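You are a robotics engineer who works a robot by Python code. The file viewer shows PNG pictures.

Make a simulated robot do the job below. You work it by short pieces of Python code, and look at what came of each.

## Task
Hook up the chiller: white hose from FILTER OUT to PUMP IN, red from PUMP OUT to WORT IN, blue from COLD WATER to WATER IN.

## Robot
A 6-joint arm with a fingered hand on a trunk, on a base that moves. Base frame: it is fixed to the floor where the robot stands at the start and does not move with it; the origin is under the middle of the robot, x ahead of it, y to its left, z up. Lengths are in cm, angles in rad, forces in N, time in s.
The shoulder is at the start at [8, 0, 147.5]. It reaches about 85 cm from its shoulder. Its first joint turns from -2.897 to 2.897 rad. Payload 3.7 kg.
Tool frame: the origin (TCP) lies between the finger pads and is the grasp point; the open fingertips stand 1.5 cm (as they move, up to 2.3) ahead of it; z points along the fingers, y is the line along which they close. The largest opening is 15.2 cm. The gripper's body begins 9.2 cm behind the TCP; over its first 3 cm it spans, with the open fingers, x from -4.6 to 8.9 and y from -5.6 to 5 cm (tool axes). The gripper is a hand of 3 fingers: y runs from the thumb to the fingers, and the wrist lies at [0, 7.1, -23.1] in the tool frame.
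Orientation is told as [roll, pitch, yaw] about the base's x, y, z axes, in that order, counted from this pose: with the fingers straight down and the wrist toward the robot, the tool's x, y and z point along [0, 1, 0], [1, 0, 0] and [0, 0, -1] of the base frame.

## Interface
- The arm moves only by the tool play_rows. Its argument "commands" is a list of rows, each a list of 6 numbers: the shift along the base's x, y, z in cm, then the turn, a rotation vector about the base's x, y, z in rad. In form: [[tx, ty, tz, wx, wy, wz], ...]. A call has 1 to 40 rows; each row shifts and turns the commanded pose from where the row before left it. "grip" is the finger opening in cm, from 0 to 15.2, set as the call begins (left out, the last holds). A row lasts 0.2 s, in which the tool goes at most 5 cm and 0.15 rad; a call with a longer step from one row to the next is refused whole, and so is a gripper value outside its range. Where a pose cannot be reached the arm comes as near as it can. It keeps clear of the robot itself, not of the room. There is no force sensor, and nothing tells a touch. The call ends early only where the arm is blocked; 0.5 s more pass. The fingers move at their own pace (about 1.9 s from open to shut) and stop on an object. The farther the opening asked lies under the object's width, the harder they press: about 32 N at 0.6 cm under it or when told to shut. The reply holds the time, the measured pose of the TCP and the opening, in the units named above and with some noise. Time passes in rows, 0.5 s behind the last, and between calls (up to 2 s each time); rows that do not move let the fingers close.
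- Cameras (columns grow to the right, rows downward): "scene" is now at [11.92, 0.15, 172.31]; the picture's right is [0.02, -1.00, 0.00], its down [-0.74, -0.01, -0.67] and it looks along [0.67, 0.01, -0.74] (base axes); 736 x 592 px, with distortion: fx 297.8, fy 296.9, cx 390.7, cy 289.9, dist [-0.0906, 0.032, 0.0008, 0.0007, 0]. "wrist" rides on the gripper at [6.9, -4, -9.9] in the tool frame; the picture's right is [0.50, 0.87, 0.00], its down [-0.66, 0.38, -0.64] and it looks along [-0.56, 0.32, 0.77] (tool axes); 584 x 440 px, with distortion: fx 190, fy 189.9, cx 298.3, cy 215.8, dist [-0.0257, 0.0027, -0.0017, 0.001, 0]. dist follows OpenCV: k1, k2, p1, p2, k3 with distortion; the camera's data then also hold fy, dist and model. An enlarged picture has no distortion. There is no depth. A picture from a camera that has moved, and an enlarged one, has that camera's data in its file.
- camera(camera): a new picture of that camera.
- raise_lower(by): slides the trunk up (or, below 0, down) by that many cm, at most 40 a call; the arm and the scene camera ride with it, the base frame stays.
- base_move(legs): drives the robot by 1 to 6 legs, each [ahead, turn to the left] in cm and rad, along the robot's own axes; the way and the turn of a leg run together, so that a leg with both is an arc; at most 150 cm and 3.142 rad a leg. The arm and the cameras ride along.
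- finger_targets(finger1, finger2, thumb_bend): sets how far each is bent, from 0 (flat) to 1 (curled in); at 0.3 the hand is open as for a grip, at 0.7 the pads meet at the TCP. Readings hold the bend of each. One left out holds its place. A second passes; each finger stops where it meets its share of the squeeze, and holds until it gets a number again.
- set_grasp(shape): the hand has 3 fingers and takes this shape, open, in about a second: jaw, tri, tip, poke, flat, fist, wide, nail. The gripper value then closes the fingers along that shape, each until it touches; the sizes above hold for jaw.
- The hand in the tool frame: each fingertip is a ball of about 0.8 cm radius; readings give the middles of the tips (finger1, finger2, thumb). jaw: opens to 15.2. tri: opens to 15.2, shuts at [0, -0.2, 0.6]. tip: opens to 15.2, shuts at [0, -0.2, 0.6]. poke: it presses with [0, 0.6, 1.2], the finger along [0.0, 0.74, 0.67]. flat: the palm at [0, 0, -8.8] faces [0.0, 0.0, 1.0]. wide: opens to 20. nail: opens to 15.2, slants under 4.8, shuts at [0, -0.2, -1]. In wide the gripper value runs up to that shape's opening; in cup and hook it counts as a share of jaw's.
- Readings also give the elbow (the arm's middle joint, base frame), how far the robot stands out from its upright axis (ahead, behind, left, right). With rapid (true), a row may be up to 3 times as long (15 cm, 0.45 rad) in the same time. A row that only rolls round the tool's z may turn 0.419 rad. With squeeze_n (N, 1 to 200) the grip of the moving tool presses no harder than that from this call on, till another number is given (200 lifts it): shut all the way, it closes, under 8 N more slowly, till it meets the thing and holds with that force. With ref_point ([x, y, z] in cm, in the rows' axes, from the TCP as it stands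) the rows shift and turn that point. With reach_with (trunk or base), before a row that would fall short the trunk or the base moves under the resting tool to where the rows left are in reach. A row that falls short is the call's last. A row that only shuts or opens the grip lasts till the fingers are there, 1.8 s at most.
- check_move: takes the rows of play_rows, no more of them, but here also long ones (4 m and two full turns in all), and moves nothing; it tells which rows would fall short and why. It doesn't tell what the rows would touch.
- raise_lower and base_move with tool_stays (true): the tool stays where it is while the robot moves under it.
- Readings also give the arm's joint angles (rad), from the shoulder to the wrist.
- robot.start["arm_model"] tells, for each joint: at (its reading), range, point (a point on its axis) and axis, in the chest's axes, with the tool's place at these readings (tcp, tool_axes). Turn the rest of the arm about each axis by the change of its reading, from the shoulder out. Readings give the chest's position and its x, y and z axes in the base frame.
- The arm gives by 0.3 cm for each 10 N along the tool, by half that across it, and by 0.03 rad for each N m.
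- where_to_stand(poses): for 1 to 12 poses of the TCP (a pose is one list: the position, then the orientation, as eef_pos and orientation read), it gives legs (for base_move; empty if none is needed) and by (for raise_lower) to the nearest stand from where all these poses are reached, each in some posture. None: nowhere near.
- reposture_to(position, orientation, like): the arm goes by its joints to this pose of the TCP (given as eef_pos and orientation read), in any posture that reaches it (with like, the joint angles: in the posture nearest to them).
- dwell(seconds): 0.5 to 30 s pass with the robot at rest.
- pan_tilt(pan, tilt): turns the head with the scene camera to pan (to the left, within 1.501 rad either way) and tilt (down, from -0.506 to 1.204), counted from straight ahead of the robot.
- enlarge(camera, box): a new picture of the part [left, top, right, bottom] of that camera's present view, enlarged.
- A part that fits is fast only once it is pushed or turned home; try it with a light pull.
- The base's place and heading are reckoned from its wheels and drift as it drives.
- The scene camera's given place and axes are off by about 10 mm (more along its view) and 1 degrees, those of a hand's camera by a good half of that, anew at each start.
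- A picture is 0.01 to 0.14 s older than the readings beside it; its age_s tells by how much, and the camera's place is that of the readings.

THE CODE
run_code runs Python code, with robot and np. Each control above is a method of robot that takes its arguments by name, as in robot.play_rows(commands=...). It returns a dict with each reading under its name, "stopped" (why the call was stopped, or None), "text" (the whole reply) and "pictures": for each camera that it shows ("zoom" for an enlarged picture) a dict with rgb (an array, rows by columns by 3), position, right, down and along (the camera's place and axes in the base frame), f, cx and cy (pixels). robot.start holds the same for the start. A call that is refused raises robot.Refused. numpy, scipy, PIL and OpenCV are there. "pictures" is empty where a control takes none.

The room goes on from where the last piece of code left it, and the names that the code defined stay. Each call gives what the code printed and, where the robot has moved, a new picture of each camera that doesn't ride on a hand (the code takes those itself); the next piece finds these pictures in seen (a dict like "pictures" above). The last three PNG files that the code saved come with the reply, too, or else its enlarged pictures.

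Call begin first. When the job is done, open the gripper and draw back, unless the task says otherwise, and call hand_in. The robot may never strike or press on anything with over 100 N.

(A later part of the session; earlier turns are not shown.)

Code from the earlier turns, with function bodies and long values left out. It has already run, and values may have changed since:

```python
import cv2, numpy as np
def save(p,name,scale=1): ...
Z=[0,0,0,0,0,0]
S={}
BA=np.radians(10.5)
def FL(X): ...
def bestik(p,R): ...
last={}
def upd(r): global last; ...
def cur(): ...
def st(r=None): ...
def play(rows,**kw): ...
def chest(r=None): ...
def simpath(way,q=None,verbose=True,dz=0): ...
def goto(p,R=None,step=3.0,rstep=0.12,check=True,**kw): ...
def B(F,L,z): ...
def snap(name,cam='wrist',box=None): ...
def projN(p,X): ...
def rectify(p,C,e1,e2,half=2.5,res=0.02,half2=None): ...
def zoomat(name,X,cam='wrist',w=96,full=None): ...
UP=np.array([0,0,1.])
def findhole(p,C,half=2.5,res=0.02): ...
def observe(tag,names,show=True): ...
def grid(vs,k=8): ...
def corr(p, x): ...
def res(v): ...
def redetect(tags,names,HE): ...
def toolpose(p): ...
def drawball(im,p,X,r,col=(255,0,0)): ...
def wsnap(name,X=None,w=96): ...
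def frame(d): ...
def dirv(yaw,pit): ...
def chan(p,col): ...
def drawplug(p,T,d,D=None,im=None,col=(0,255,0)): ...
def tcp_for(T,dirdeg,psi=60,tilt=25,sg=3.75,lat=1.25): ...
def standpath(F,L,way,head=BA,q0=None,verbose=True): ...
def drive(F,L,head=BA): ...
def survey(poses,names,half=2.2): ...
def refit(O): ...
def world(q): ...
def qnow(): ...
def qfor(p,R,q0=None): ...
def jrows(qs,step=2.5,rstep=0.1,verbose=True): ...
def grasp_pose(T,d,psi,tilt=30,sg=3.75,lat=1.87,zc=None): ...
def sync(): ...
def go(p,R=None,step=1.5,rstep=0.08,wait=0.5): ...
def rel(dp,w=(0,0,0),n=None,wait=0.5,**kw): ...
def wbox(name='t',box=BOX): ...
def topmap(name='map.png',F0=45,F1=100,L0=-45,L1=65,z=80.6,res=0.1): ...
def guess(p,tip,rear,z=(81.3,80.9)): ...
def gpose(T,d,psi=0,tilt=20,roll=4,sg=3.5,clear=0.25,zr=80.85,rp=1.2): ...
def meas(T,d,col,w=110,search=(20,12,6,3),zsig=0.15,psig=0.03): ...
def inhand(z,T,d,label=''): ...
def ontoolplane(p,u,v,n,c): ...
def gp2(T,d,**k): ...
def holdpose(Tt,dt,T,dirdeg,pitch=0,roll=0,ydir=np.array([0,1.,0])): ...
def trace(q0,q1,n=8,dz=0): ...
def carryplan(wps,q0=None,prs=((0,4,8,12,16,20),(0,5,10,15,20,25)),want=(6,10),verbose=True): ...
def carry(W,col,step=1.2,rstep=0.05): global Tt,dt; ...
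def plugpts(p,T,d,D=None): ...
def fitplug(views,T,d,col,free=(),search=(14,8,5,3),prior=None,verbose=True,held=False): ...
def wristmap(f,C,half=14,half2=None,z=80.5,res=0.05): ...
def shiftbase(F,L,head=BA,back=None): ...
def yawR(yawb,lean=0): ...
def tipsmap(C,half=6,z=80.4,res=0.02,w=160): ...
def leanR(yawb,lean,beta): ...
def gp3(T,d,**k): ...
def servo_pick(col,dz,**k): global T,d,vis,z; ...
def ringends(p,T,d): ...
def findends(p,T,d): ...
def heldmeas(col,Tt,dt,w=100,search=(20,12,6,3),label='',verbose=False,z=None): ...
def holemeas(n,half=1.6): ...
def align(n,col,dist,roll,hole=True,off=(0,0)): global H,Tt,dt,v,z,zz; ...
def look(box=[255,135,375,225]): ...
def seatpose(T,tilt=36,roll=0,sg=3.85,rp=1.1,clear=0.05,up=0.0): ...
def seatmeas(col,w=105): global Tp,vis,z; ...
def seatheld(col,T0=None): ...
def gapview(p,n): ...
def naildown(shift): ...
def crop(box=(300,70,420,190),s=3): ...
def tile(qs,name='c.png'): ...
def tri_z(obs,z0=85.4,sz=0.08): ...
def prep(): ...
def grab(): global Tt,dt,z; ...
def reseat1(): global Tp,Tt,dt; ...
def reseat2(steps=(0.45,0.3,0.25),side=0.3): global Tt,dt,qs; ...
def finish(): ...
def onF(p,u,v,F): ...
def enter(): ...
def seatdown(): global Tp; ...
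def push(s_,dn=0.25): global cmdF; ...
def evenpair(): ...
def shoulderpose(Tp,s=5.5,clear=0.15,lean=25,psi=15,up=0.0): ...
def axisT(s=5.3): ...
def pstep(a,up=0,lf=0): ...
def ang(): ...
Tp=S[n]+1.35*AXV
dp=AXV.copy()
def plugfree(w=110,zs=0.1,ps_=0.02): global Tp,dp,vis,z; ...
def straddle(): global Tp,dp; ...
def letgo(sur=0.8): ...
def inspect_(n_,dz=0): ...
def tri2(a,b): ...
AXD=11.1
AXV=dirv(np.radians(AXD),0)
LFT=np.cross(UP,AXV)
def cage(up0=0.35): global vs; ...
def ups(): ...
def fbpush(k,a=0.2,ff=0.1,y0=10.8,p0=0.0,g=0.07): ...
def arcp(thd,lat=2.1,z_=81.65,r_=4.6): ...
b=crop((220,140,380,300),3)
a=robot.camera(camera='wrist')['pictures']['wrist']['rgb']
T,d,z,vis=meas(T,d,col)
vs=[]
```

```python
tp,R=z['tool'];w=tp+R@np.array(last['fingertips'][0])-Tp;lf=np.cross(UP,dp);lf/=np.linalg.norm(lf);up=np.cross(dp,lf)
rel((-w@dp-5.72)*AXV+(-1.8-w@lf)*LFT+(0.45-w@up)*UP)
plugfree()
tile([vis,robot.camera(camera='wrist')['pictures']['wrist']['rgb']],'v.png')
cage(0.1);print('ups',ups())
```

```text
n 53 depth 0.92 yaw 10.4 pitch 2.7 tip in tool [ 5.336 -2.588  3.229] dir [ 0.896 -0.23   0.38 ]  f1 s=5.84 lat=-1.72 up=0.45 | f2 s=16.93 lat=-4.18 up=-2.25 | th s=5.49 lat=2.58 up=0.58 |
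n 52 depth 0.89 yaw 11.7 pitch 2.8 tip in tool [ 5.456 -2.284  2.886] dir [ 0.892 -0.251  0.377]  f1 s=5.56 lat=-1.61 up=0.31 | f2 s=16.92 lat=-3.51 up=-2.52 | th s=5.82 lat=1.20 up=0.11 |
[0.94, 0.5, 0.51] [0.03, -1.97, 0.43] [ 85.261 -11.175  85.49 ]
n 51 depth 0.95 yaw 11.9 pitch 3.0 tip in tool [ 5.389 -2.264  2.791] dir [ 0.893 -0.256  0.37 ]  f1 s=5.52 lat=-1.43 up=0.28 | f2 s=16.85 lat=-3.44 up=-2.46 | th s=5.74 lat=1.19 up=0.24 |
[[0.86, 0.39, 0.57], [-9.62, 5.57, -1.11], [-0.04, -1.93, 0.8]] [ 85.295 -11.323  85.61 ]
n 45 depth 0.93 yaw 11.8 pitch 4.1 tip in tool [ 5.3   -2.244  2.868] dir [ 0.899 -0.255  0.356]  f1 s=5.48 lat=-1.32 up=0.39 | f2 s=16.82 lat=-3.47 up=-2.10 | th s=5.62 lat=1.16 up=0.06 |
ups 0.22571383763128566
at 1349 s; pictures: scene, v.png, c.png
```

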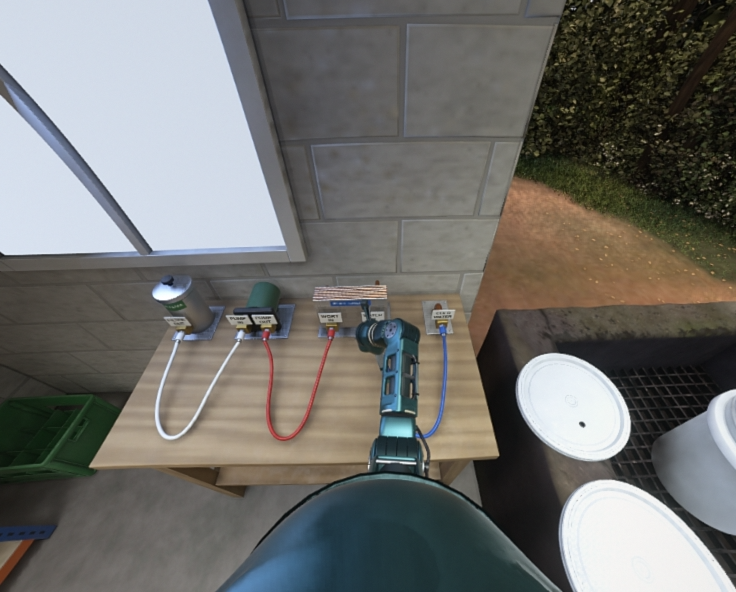

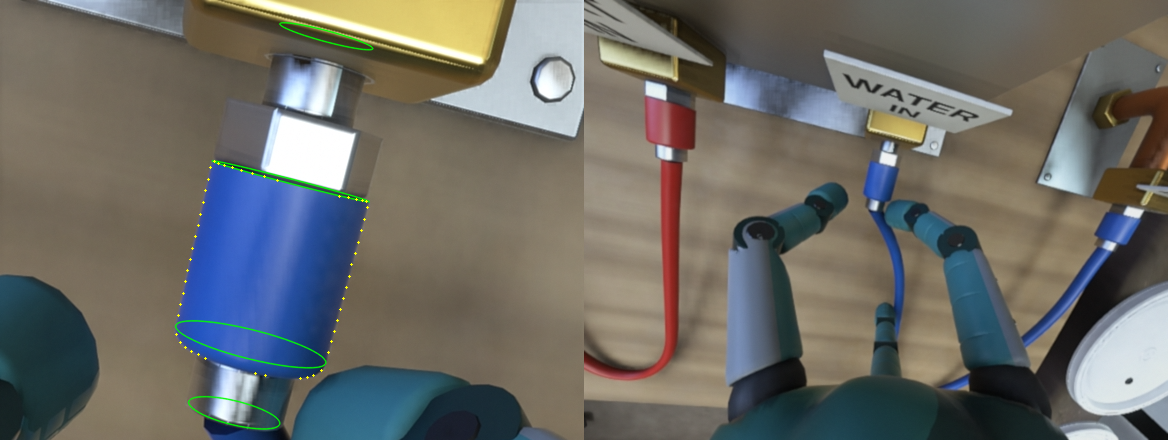

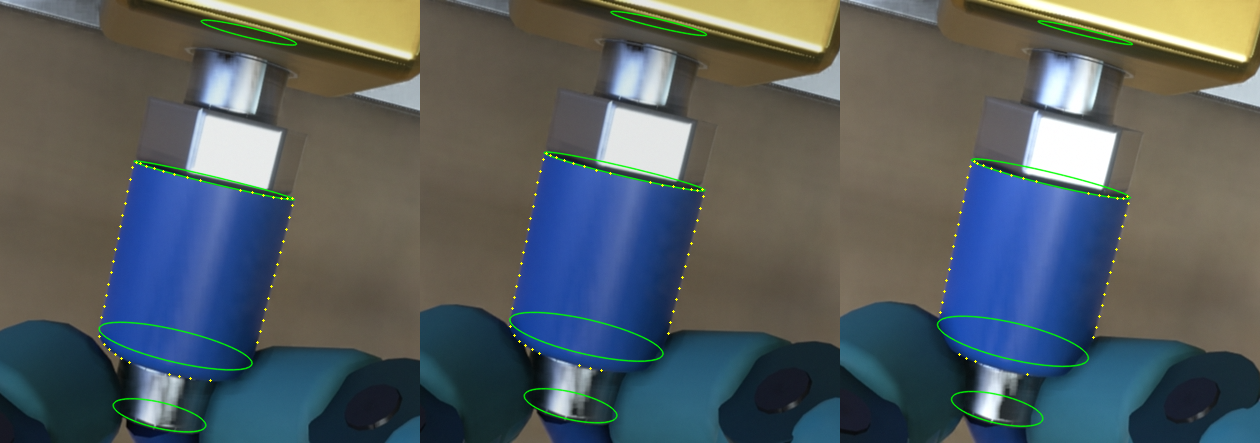

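```python
vs=[];fbpush(2,a=0.22,ff=0.0,y0=11.1,p0=0.3,g=0.035)
tile([v[:,100:520] for v in vs[-4:]])
```

```text
[0.86, 0.39, 0.57] [-0.04, -1.93, 0.8] [ 85.259 -11.296  85.69 ]
n 46 depth 1.02 yaw 11.4 pitch 3.9 tip in tool [ 5.285 -2.199  2.87 ] dir [ 0.901 -0.248  0.356]  f1 s=5.45 lat=-1.32 up=0.40 | f2 s=16.77 lat=-3.55 up=-2.09 | th s=5.60 lat=1.16 up=0.07 |
   depth 1.02 tips up 0.24
[0.67, 0.39, 0.6] [-0.04, -1.93, 0.8] [ 85.274 -11.269  85.69 ]
n 48 depth 0.96 yaw 11.1 pitch 3.6 tip in tool [ 5.272 -2.163  2.865] dir [ 0.902 -0.243  0.358]  f1 s=5.58 lat=-1.27 up=0.30 | f2 s=16.73 lat=-3.61 up=-2.13 | th s=5.59 lat=1.16 up=0.06 |
   depth 0.96 tips up 0.18
at 1351 s; pictures: scene, c.png
```

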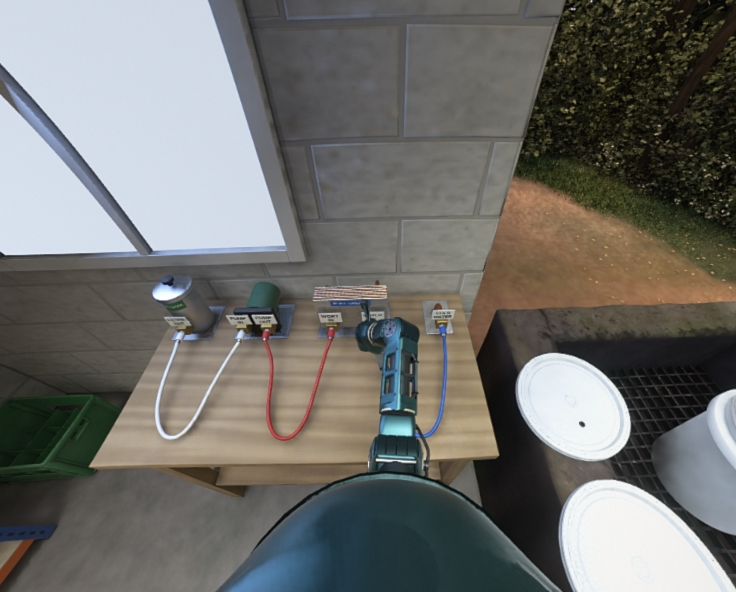

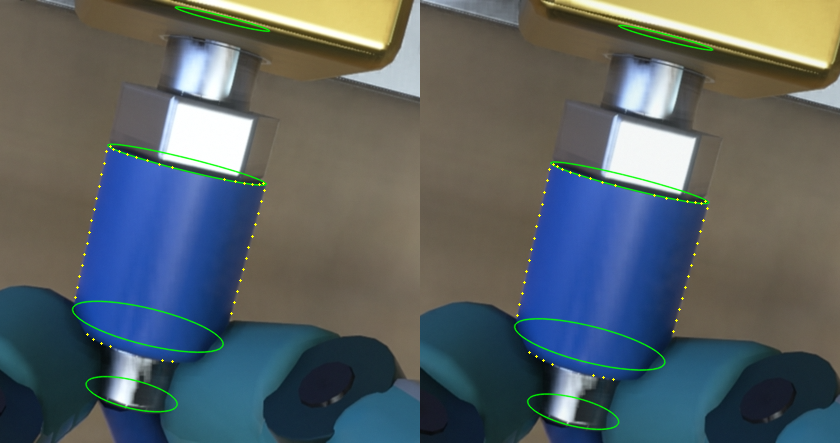

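```python
vs=[];fbpush(3,a=0.2,ff=0.0,y0=11.1,p0=0.3,g=0.055)
tile([v[:,100:520] for v in vs[-4:]])
```

```text
[0.67, 0.39, 0.6] [-0.04, -1.93, 0.8] [ 85.42  -11.194  85.68 ]
n 47 depth 0.97 yaw 10.3 pitch 2.8 tip in tool [ 5.239 -2.083  2.904] dir [ 0.902 -0.227  0.366]  f1 s=5.53 lat=-1.28 up=0.30 | f2 s=16.62 lat=-3.79 up=-2.22 | th s=5.57 lat=1.14 up=0.07 |
   depth 0.97 tips up 0.19
[0.69, 0.43, 0.54] [-0.04, -1.93, 0.8] [ 85.444 -11.178  85.75 ]
n 47 depth 1.03 yaw 10.5 pitch 1.6 tip in tool [ 5.19  -2.085  2.999] dir [ 0.894 -0.229  0.384]  f1 s=5.55 lat=-1.32 up=0.36 | f2 s=16.58 lat=-3.74 up=-2.45 | th s=5.56 lat=1.15 up=0.07 |
   depth 1.03 tips up 0.21
[0.58, 0.33, 0.4] [-0.02, -1.96, 0.73] [ 85.709 -11.339  85.75 ]
n 45 depth 1.19 yaw 10.6 pitch 0.8 tip in tool [ 4.946 -2.147  2.929] dir [ 0.889 -0.228  0.398]  f1 s=5.45 lat=-1.31 up=0.40 | f2 s=16.31 lat=-3.85 up=-2.66 | th s=5.33 lat=1.06 up=0.09 |
   depth 1.19 tips up 0.24
at 1354 s; pictures: scene, c.png
```

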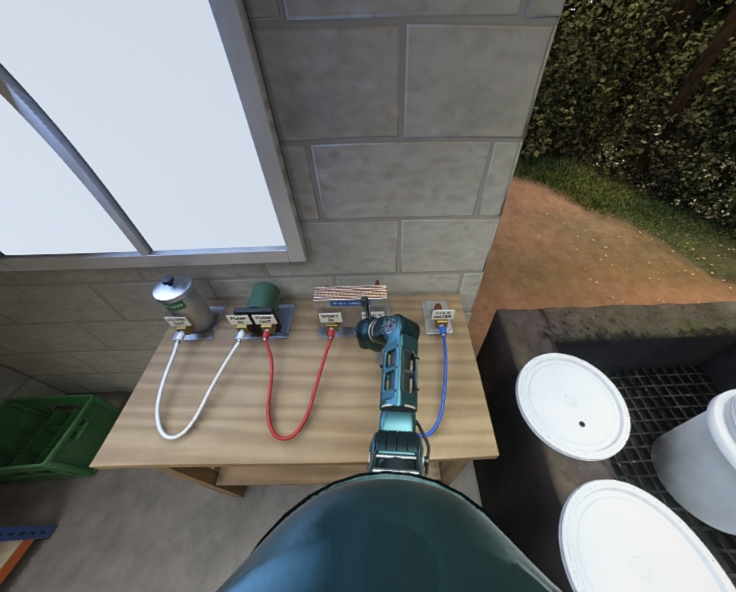

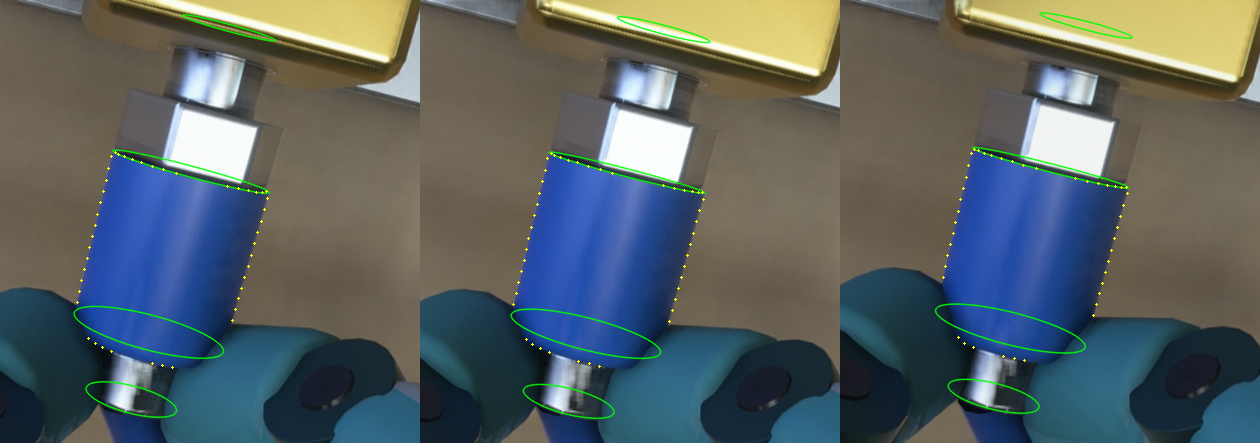

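```python
vs=[];fbpush(3,a=0.2,ff=0.03,y0=10.9,p0=0.3,g=0.06)
tile([v[:,100:520] for v in vs[-4:]])
```

```text
[0.58, 0.33, 0.4] [0.02, -1.99, 0.79] [ 85.831 -11.392  85.95 ]
n 46 depth 1.28 yaw 10.9 pitch 0.7 tip in tool [ 4.915 -2.181  2.98 ] dir [ 0.888 -0.234  0.396]  f1 s=5.46 lat=-1.32 up=0.46 | f2 s=16.34 lat=-3.81 up=-2.58 | th s=5.26 lat=1.06 up=0.11 |
   depth 1.28 tips up 0.29
[0.58, 0.33, 0.4] [-0.04, -2.04, 0.7] [ 86.133 -11.408  85.98 ]
n 43 depth 1.55 yaw 11.4 pitch -0.3 tip in tool [ 4.865 -2.212  3.009] dir [ 0.877 -0.24   0.417]  f1 s=5.45 lat=-1.32 up=0.38 | f2 s=16.28 lat=-3.71 up=-2.90 | th s=5.30 lat=1.13 up=0.10 |
   depth 1.55 tips up 0.24
at 1357 s; pictures: scene, c.png
```

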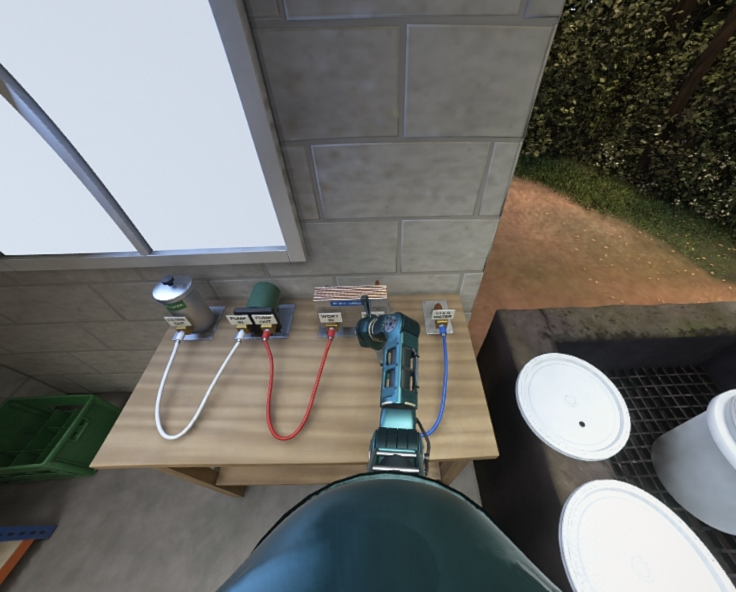

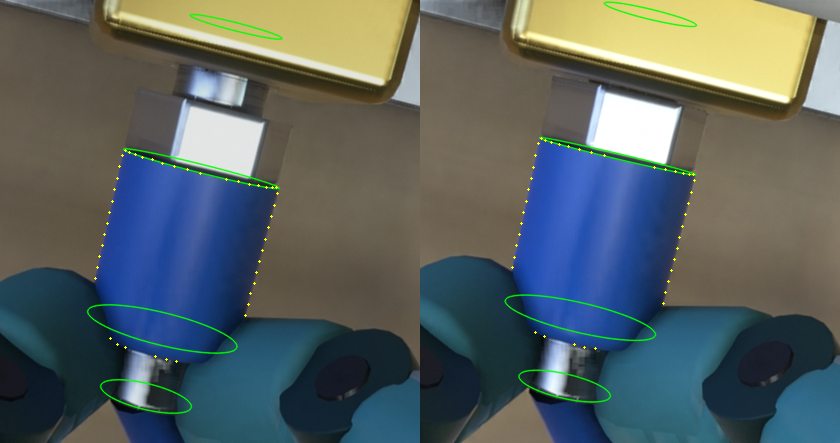

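```python
vs=[];fbpush(1,a=0.15,ff=0.02,y0=11.1,p0=0.0,g=0.05);save(vs[-1],'c.png')
q=letgo(0.75)
```

```text
[0.58, 0.33, 0.4] [-0.04, -2.04, 0.7] [ 86.26  -11.329  86.05 ]
n 42 depth 1.62 yaw 11.5 pitch -0.8 tip in tool [ 4.849 -2.224  3.036] dir [ 0.874 -0.243  0.421]  f1 s=5.46 lat=-1.32 up=0.38 | f2 s=16.28 lat=-3.67 up=-2.95 | th s=5.30 lat=1.13 up=0.10 |
   depth 1.62 tips up 0.24
[ 86.212 -11.31   86.03 ]
[ 86.168 -11.384  85.92 ]
at 1364 s; pictures: scene, c.png, v.png
```

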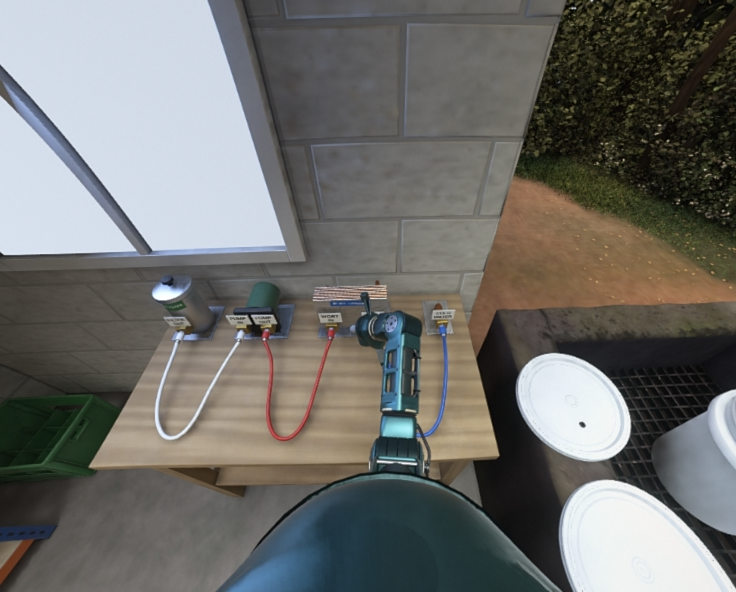

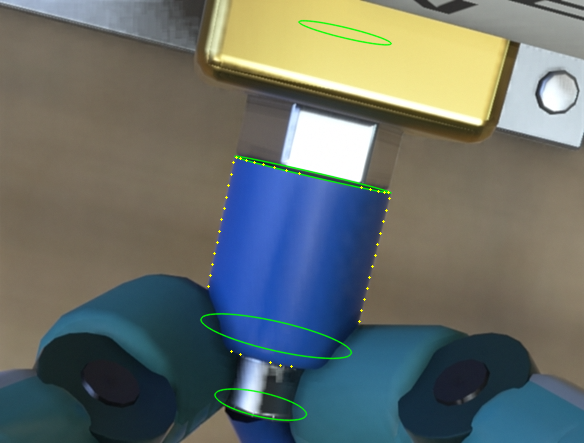

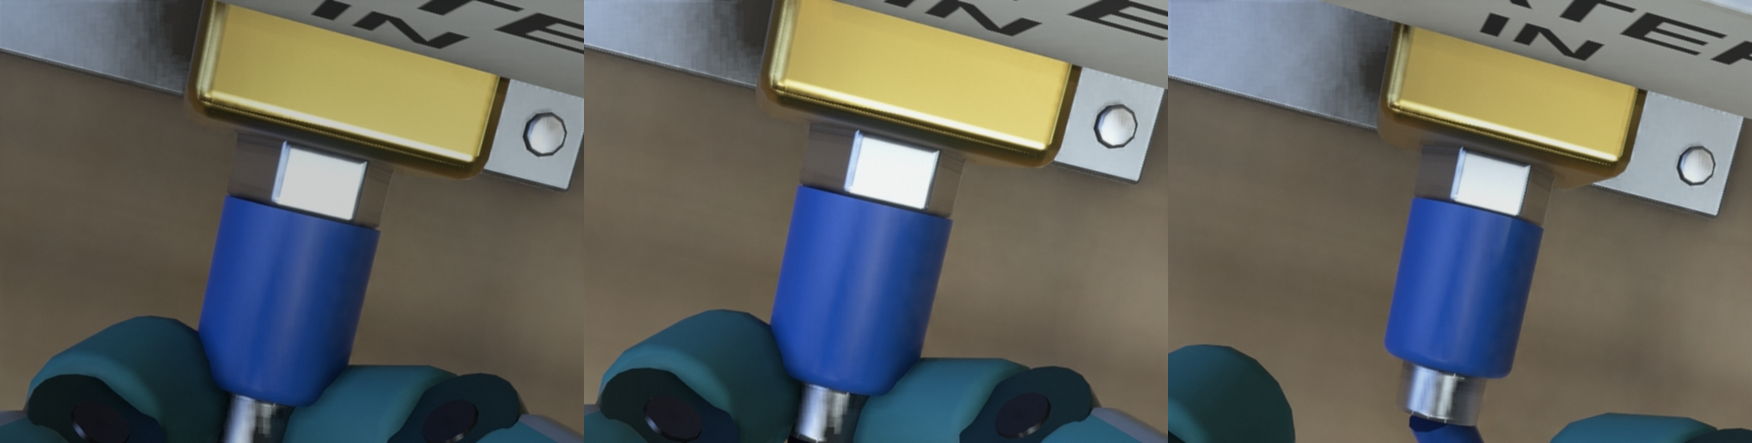

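```python
rel([0,0,3.0]-2*AXV)
upd(robot.finger_targets(finger1=0.62,finger2=0.62,thumb_bend=0.6))
print({k:FL(v) for k,v in S.items()})
Rv=yawR(-120+(AXD-np.degrees(BA)),22)
for n_ in ('WA','CW','WO','PO','PI'):
    cam=S[n_]-0.3*AXV+[0,0,16.5];pv=cam-Rv@np.array([6.9,-4,-9.9]);print(n_,FL(pv));simpath([(pv,Rv)])
```

```text
{'FO': array([89.523, 51.188, 85.306]), 'PI': array([89.764, 31.11 , 85.373]), 'PO': array([89.798, 23.157, 85.404]), 'WO': array([90.162,  2.72 , 85.474]), 'WA': array([ 90.597, -10.488,  85.424]), 'CW': array([ 90.87, -31.95,  85.44])}
WA [ 86.611 -10.589  89.757]
   [87.1  5.4 89.8] [ 0.04   0.379  0.     1.475  0.68  -1.196  1.878] minmargin 0.65 sing 1.2 True
CW [ 86.884 -32.051  89.773]
   [ 91.3 -15.7  89.8] [ 0.5    0.587  0.     1.118  0.894 -1.415  1.441] minmargin 0.55 sing 1.42 True
WO [86.177  2.619 89.808]
   [84.3 18.3 89.8] [-0.271  0.412  0.     1.424  0.473 -1.016  2.147] minmargin 0.65 sing 1.02 True
PO [85.813 23.056 89.738]
   [80.2 38.3 89.7] [-0.662  0.753  0.     0.799  0.153 -0.624  2.535] minmargin 0.47 sing 0.62 True
PI [85.779 31.009 89.706]
   [78.7 46.1 89.7] [-0.773  1.056  0.     0.182  0.001 -0.301  2.724] minmargin 0.15 sing 0.3 False
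at 1367 s; pictures: scene
```

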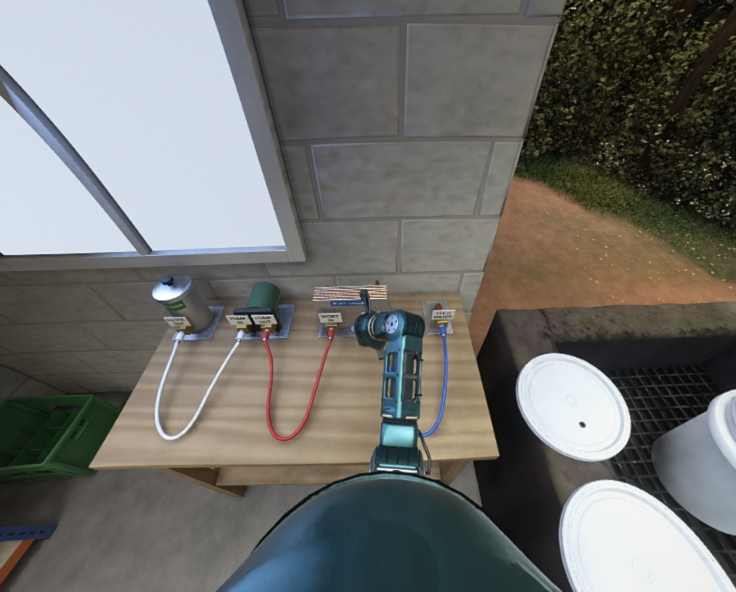

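```python
def pvof(n_,dz=2): return S[n_]-0.3*AXV+[0,0,16.5+dz]-Rv@np.array([6.9,-4,-9.9])
qs=[]
for n_ in ('CW','WA','WO'):
    go(pvof(n_)-3*AXV,Rv,step=2.5);qs.append(inspect_(n_,dz=2));rel(-3*AXV)
tile(qs)
```

```text
at [ 83.854 -32.005  91.856] err [-0.031  0.077  0.083] [ 0.049 -0.171  0.17 ] None
at [ 86.978 -32.085  91.701] err [ 0.094 -0.034 -0.072] [0.076 0.367 0.235] None
at [ 83.655 -10.628  91.726] err [ 0.043 -0.007 -0.032] [-0.071 -0.187  0.21 ] None
at [ 86.481 -10.536  91.829] err [-0.13   0.052  0.072] [-0.103 -0.133 -0.327] None
at [83.267  2.423 91.737] err [ 0.09  -0.164 -0.07 ] [-0.059 -0.006  0.112] None
at [86.102  2.732 91.929] err [-0.075  0.113  0.121] [-0.197  0.012  0.107] None
at 1386 s; pictures: scene, c.png
```

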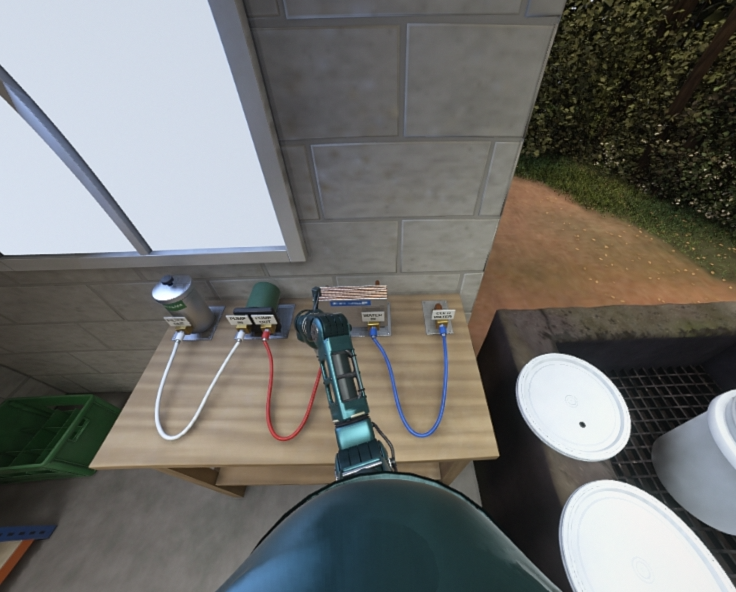

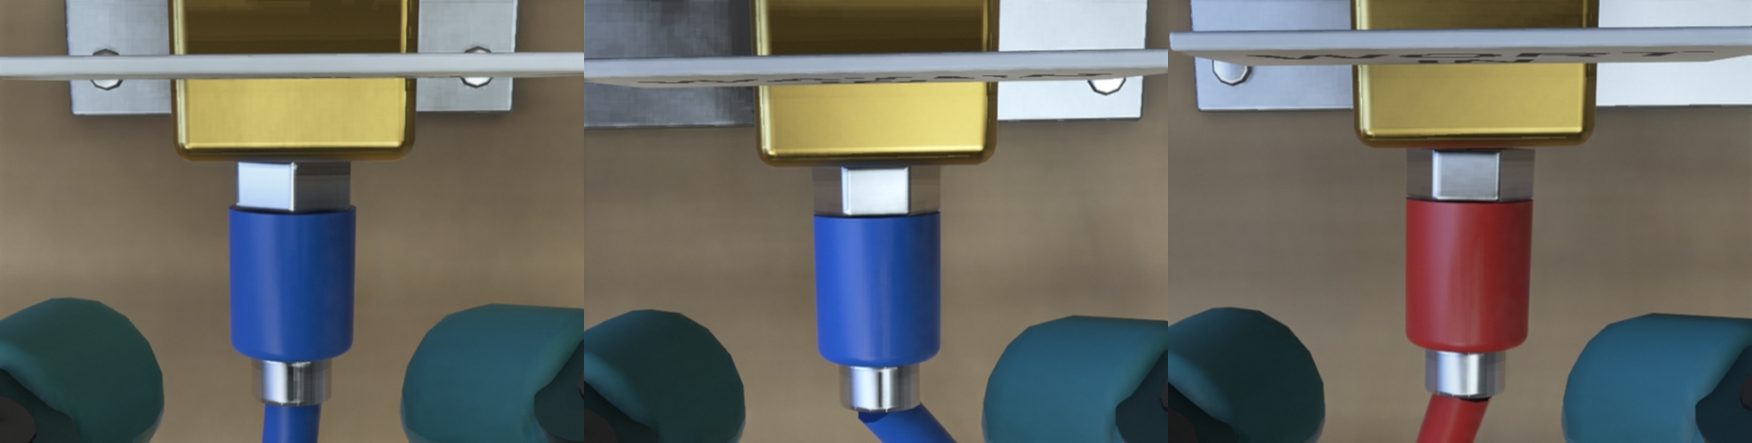

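```python
pv=pvof('PO',3)-1.0*AXV
simpath([(pv-3*AXV,Rv),(pv,Rv)])
go(pv-3*AXV,Rv,step=2.5);go(pv,Rv,step=2)
qs=[wsnap('i',S[n_]-1.0*AXV,97) for n_ in ('FO','PI','PO')]
tile([q for q in qs if q is not None])
save(robot.camera(camera='wrist')['pictures']['wrist']['rgb'],'v.png')
```

```text
[76.2 37.5 92.7] [-0.711  0.616  0.     1.177  0.065 -0.858  2.646] minmargin 0.36 sing 0.86 True
   [79.2 38.1 92.7] [-0.674  0.706  0.     1.006  0.113 -0.781  2.585] minmargin 0.42 sing 0.78 True
at [81.868 22.92  92.638] err [ 0.055 -0.094 -0.1  ] [-0.005  0.155 -0.261] None
at [84.756 23.193 92.821] err [-0.057  0.148  0.083] [-0.035  0.206 -0.308] None
at 1390 s; pictures: scene, c.png, v.png
```

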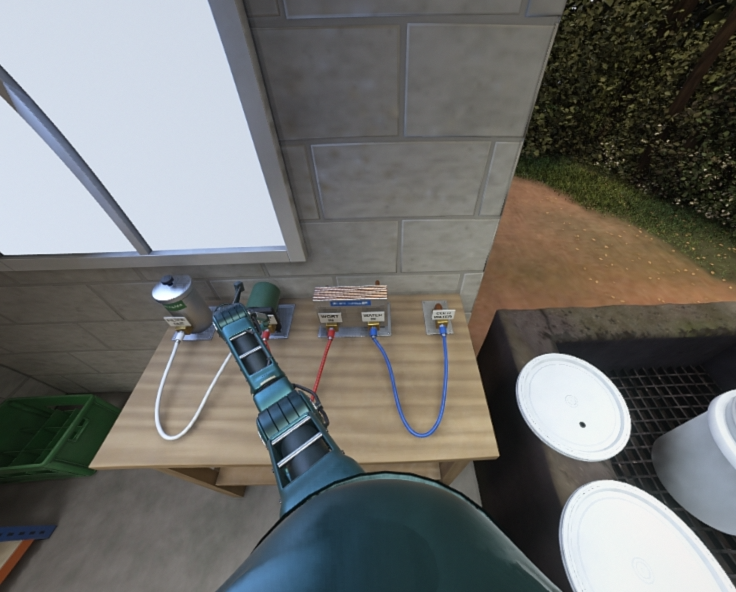

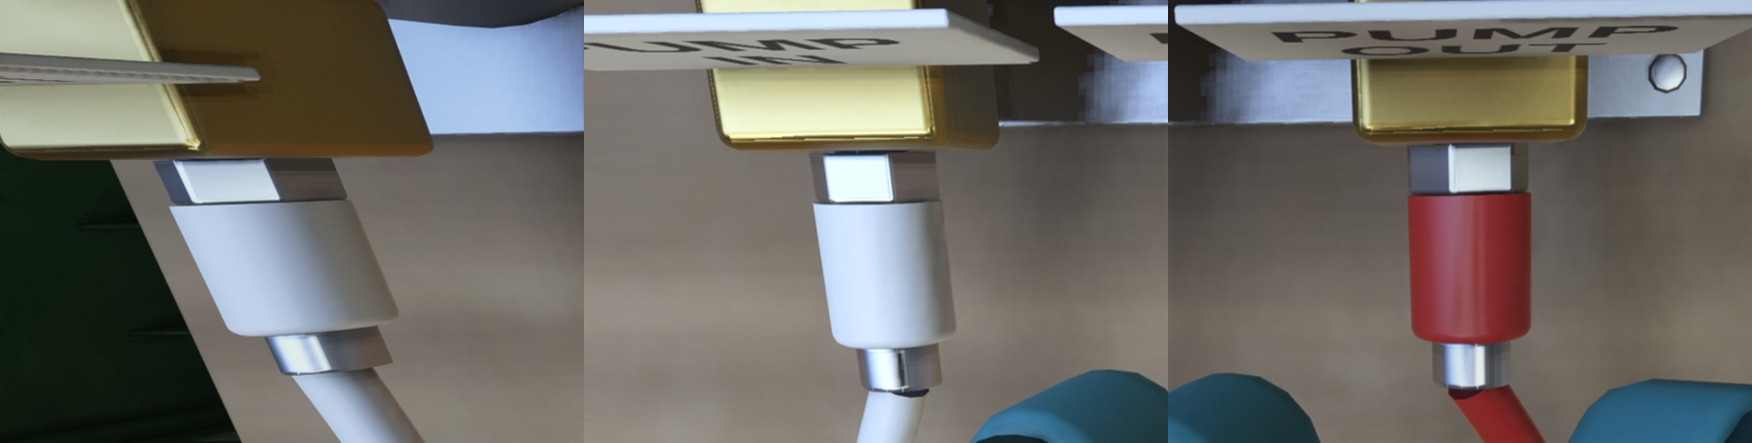

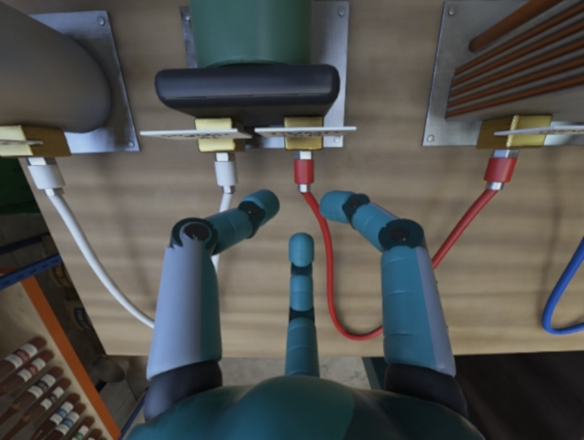

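```python
W=[(B(76,18,99),Rv),(B(62,0,106),yawR(-120,25))]
simpath(W)
for p_,R_ in W: go(p_,R_,step=2.5)
upd(robot.set_grasp(shape='jaw'));play([Z]*3,grip=15.2,squeeze_n=200)
upd(robot.dwell(seconds=3))
print(FL(last['eef_pos']),last['fingertips'])
a=robot.enlarge(camera='scene',box=[140,265,310,360])['pictures']['zoom']['rgb']
b=robot.enlarge(camera='scene',box=[300,265,470,360])['pictures']['zoom']['rgb']
tile([a,b])
```

```text
[71.4 31.5 99. ] [-0.708  0.443  0.     1.742  0.055 -1.249  2.669] minmargin 0.33 sing 0.92 True
   [ 61.   11.3 106. ] [-0.494  0.062  0.     2.703  0.209 -1.796  2.593] minmargin -0.14 sing 1.32 True
at [76.054 18.007 98.845] err [ 0.054  0.007 -0.155] [ 0.245 -0.185  0.315] None
CHECK: would fall short: row 9, 10 (row 9: joint 3 at its end (1 is at the shoulder); short by 1.5 cm and 0.0 rad; the last pose is in reach with the trunk moved by 10.0 cm; with reach_with the robot looks for a place from which the rows are in reach)
fingertips at the last pose, as now bent (base frame): [[62.8, 9.4, 106.1], [59.2, 10.8, 104.6], [62.1, 13.8, 106.2]]
Traceback (most recent call last):
  File "code299", line 3, in <module>
    for p_,R_ in W: go(p_,R_,step=2.5)
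                    ~~^^^^^^^^^^^^^^^^
  File "code32", line 13, in go
    if w and str(w).startswith('row'): print('CHECK:',c['text']); raise RuntimeError('short')
                                                                  ^^^^^^^^^^^^^^^^^^^^^^^^^^^
RuntimeError: short
at 1392 s; pictures: scene
```

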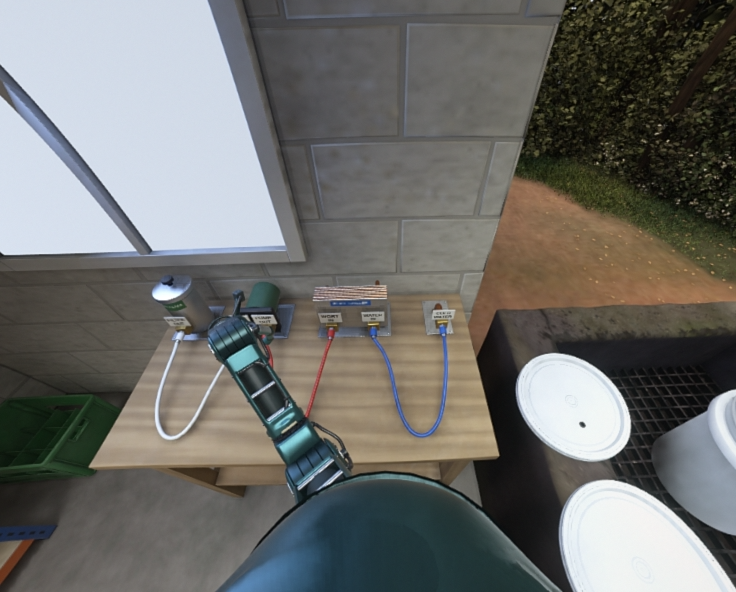

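```python
upd(robot.raise_lower(by=12));print(chest()[0],FL(last['eef_pos']),last['stopped'])
W=[(B(62,4,108),yawR(-120,25))]
simpath(W)
for p_,R_ in W: go(p_,R_,step=2.5)
upd(robot.set_grasp(shape='jaw'));play([Z]*3,grip=15.2,squeeze_n=200)
upd(robot.dwell(seconds=3))
print(FL(last['eef_pos']),last['fingertips'])
tile([robot.camera(camera='wrist')['pictures']['wrist']['rgb'],robot.enlarge(camera='scene',box=[160,280,480,480])['pictures']['zoom']['rgb']])
```

```text
[ 27.07 -10.08 147.94] [ 76.043  17.78  110.31 ] None
   [ 60.2  15.2 108. ] [-0.67  -0.157  0.     2.407  0.061 -1.273  2.628] minmargin 0.16 sing 1.27 True
at [ 61.921   4.167 107.955] err [-0.079  0.167 -0.045] [ 0.116 -0.116  0.074] None
[ 61.942   4.03  108.02 ] [[7.14, 4.17, 0.64], [-7.13, 4.13, 0.54], [-0.01, -8.36, 0.59]]
at 1402 s; pictures: scene, c.png
```

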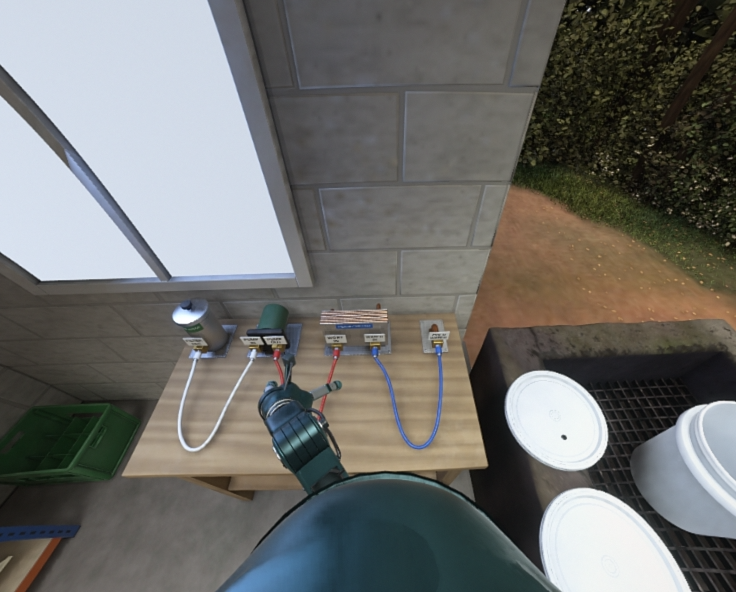

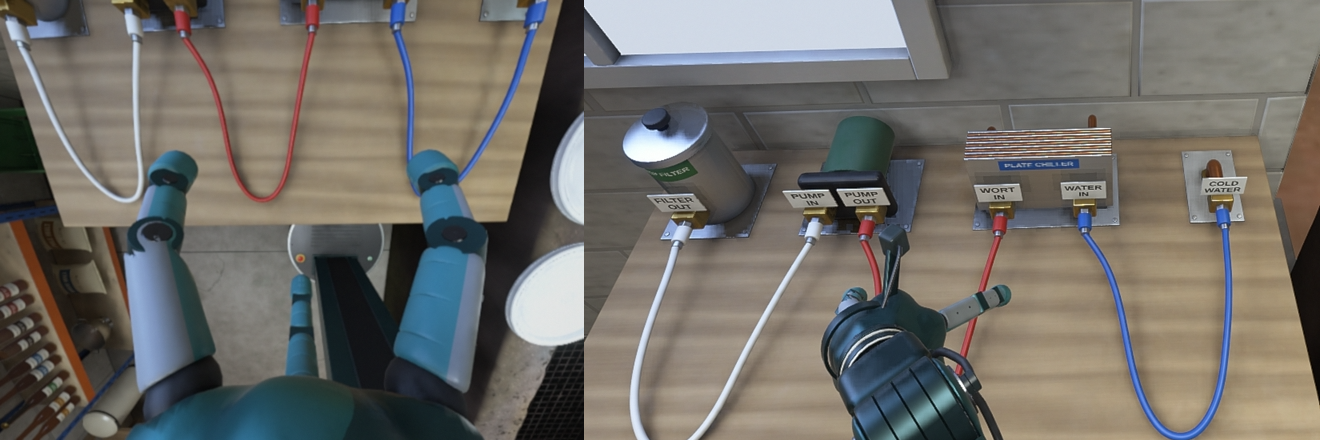

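Request:
hand_in()

```text
Handed in.
```

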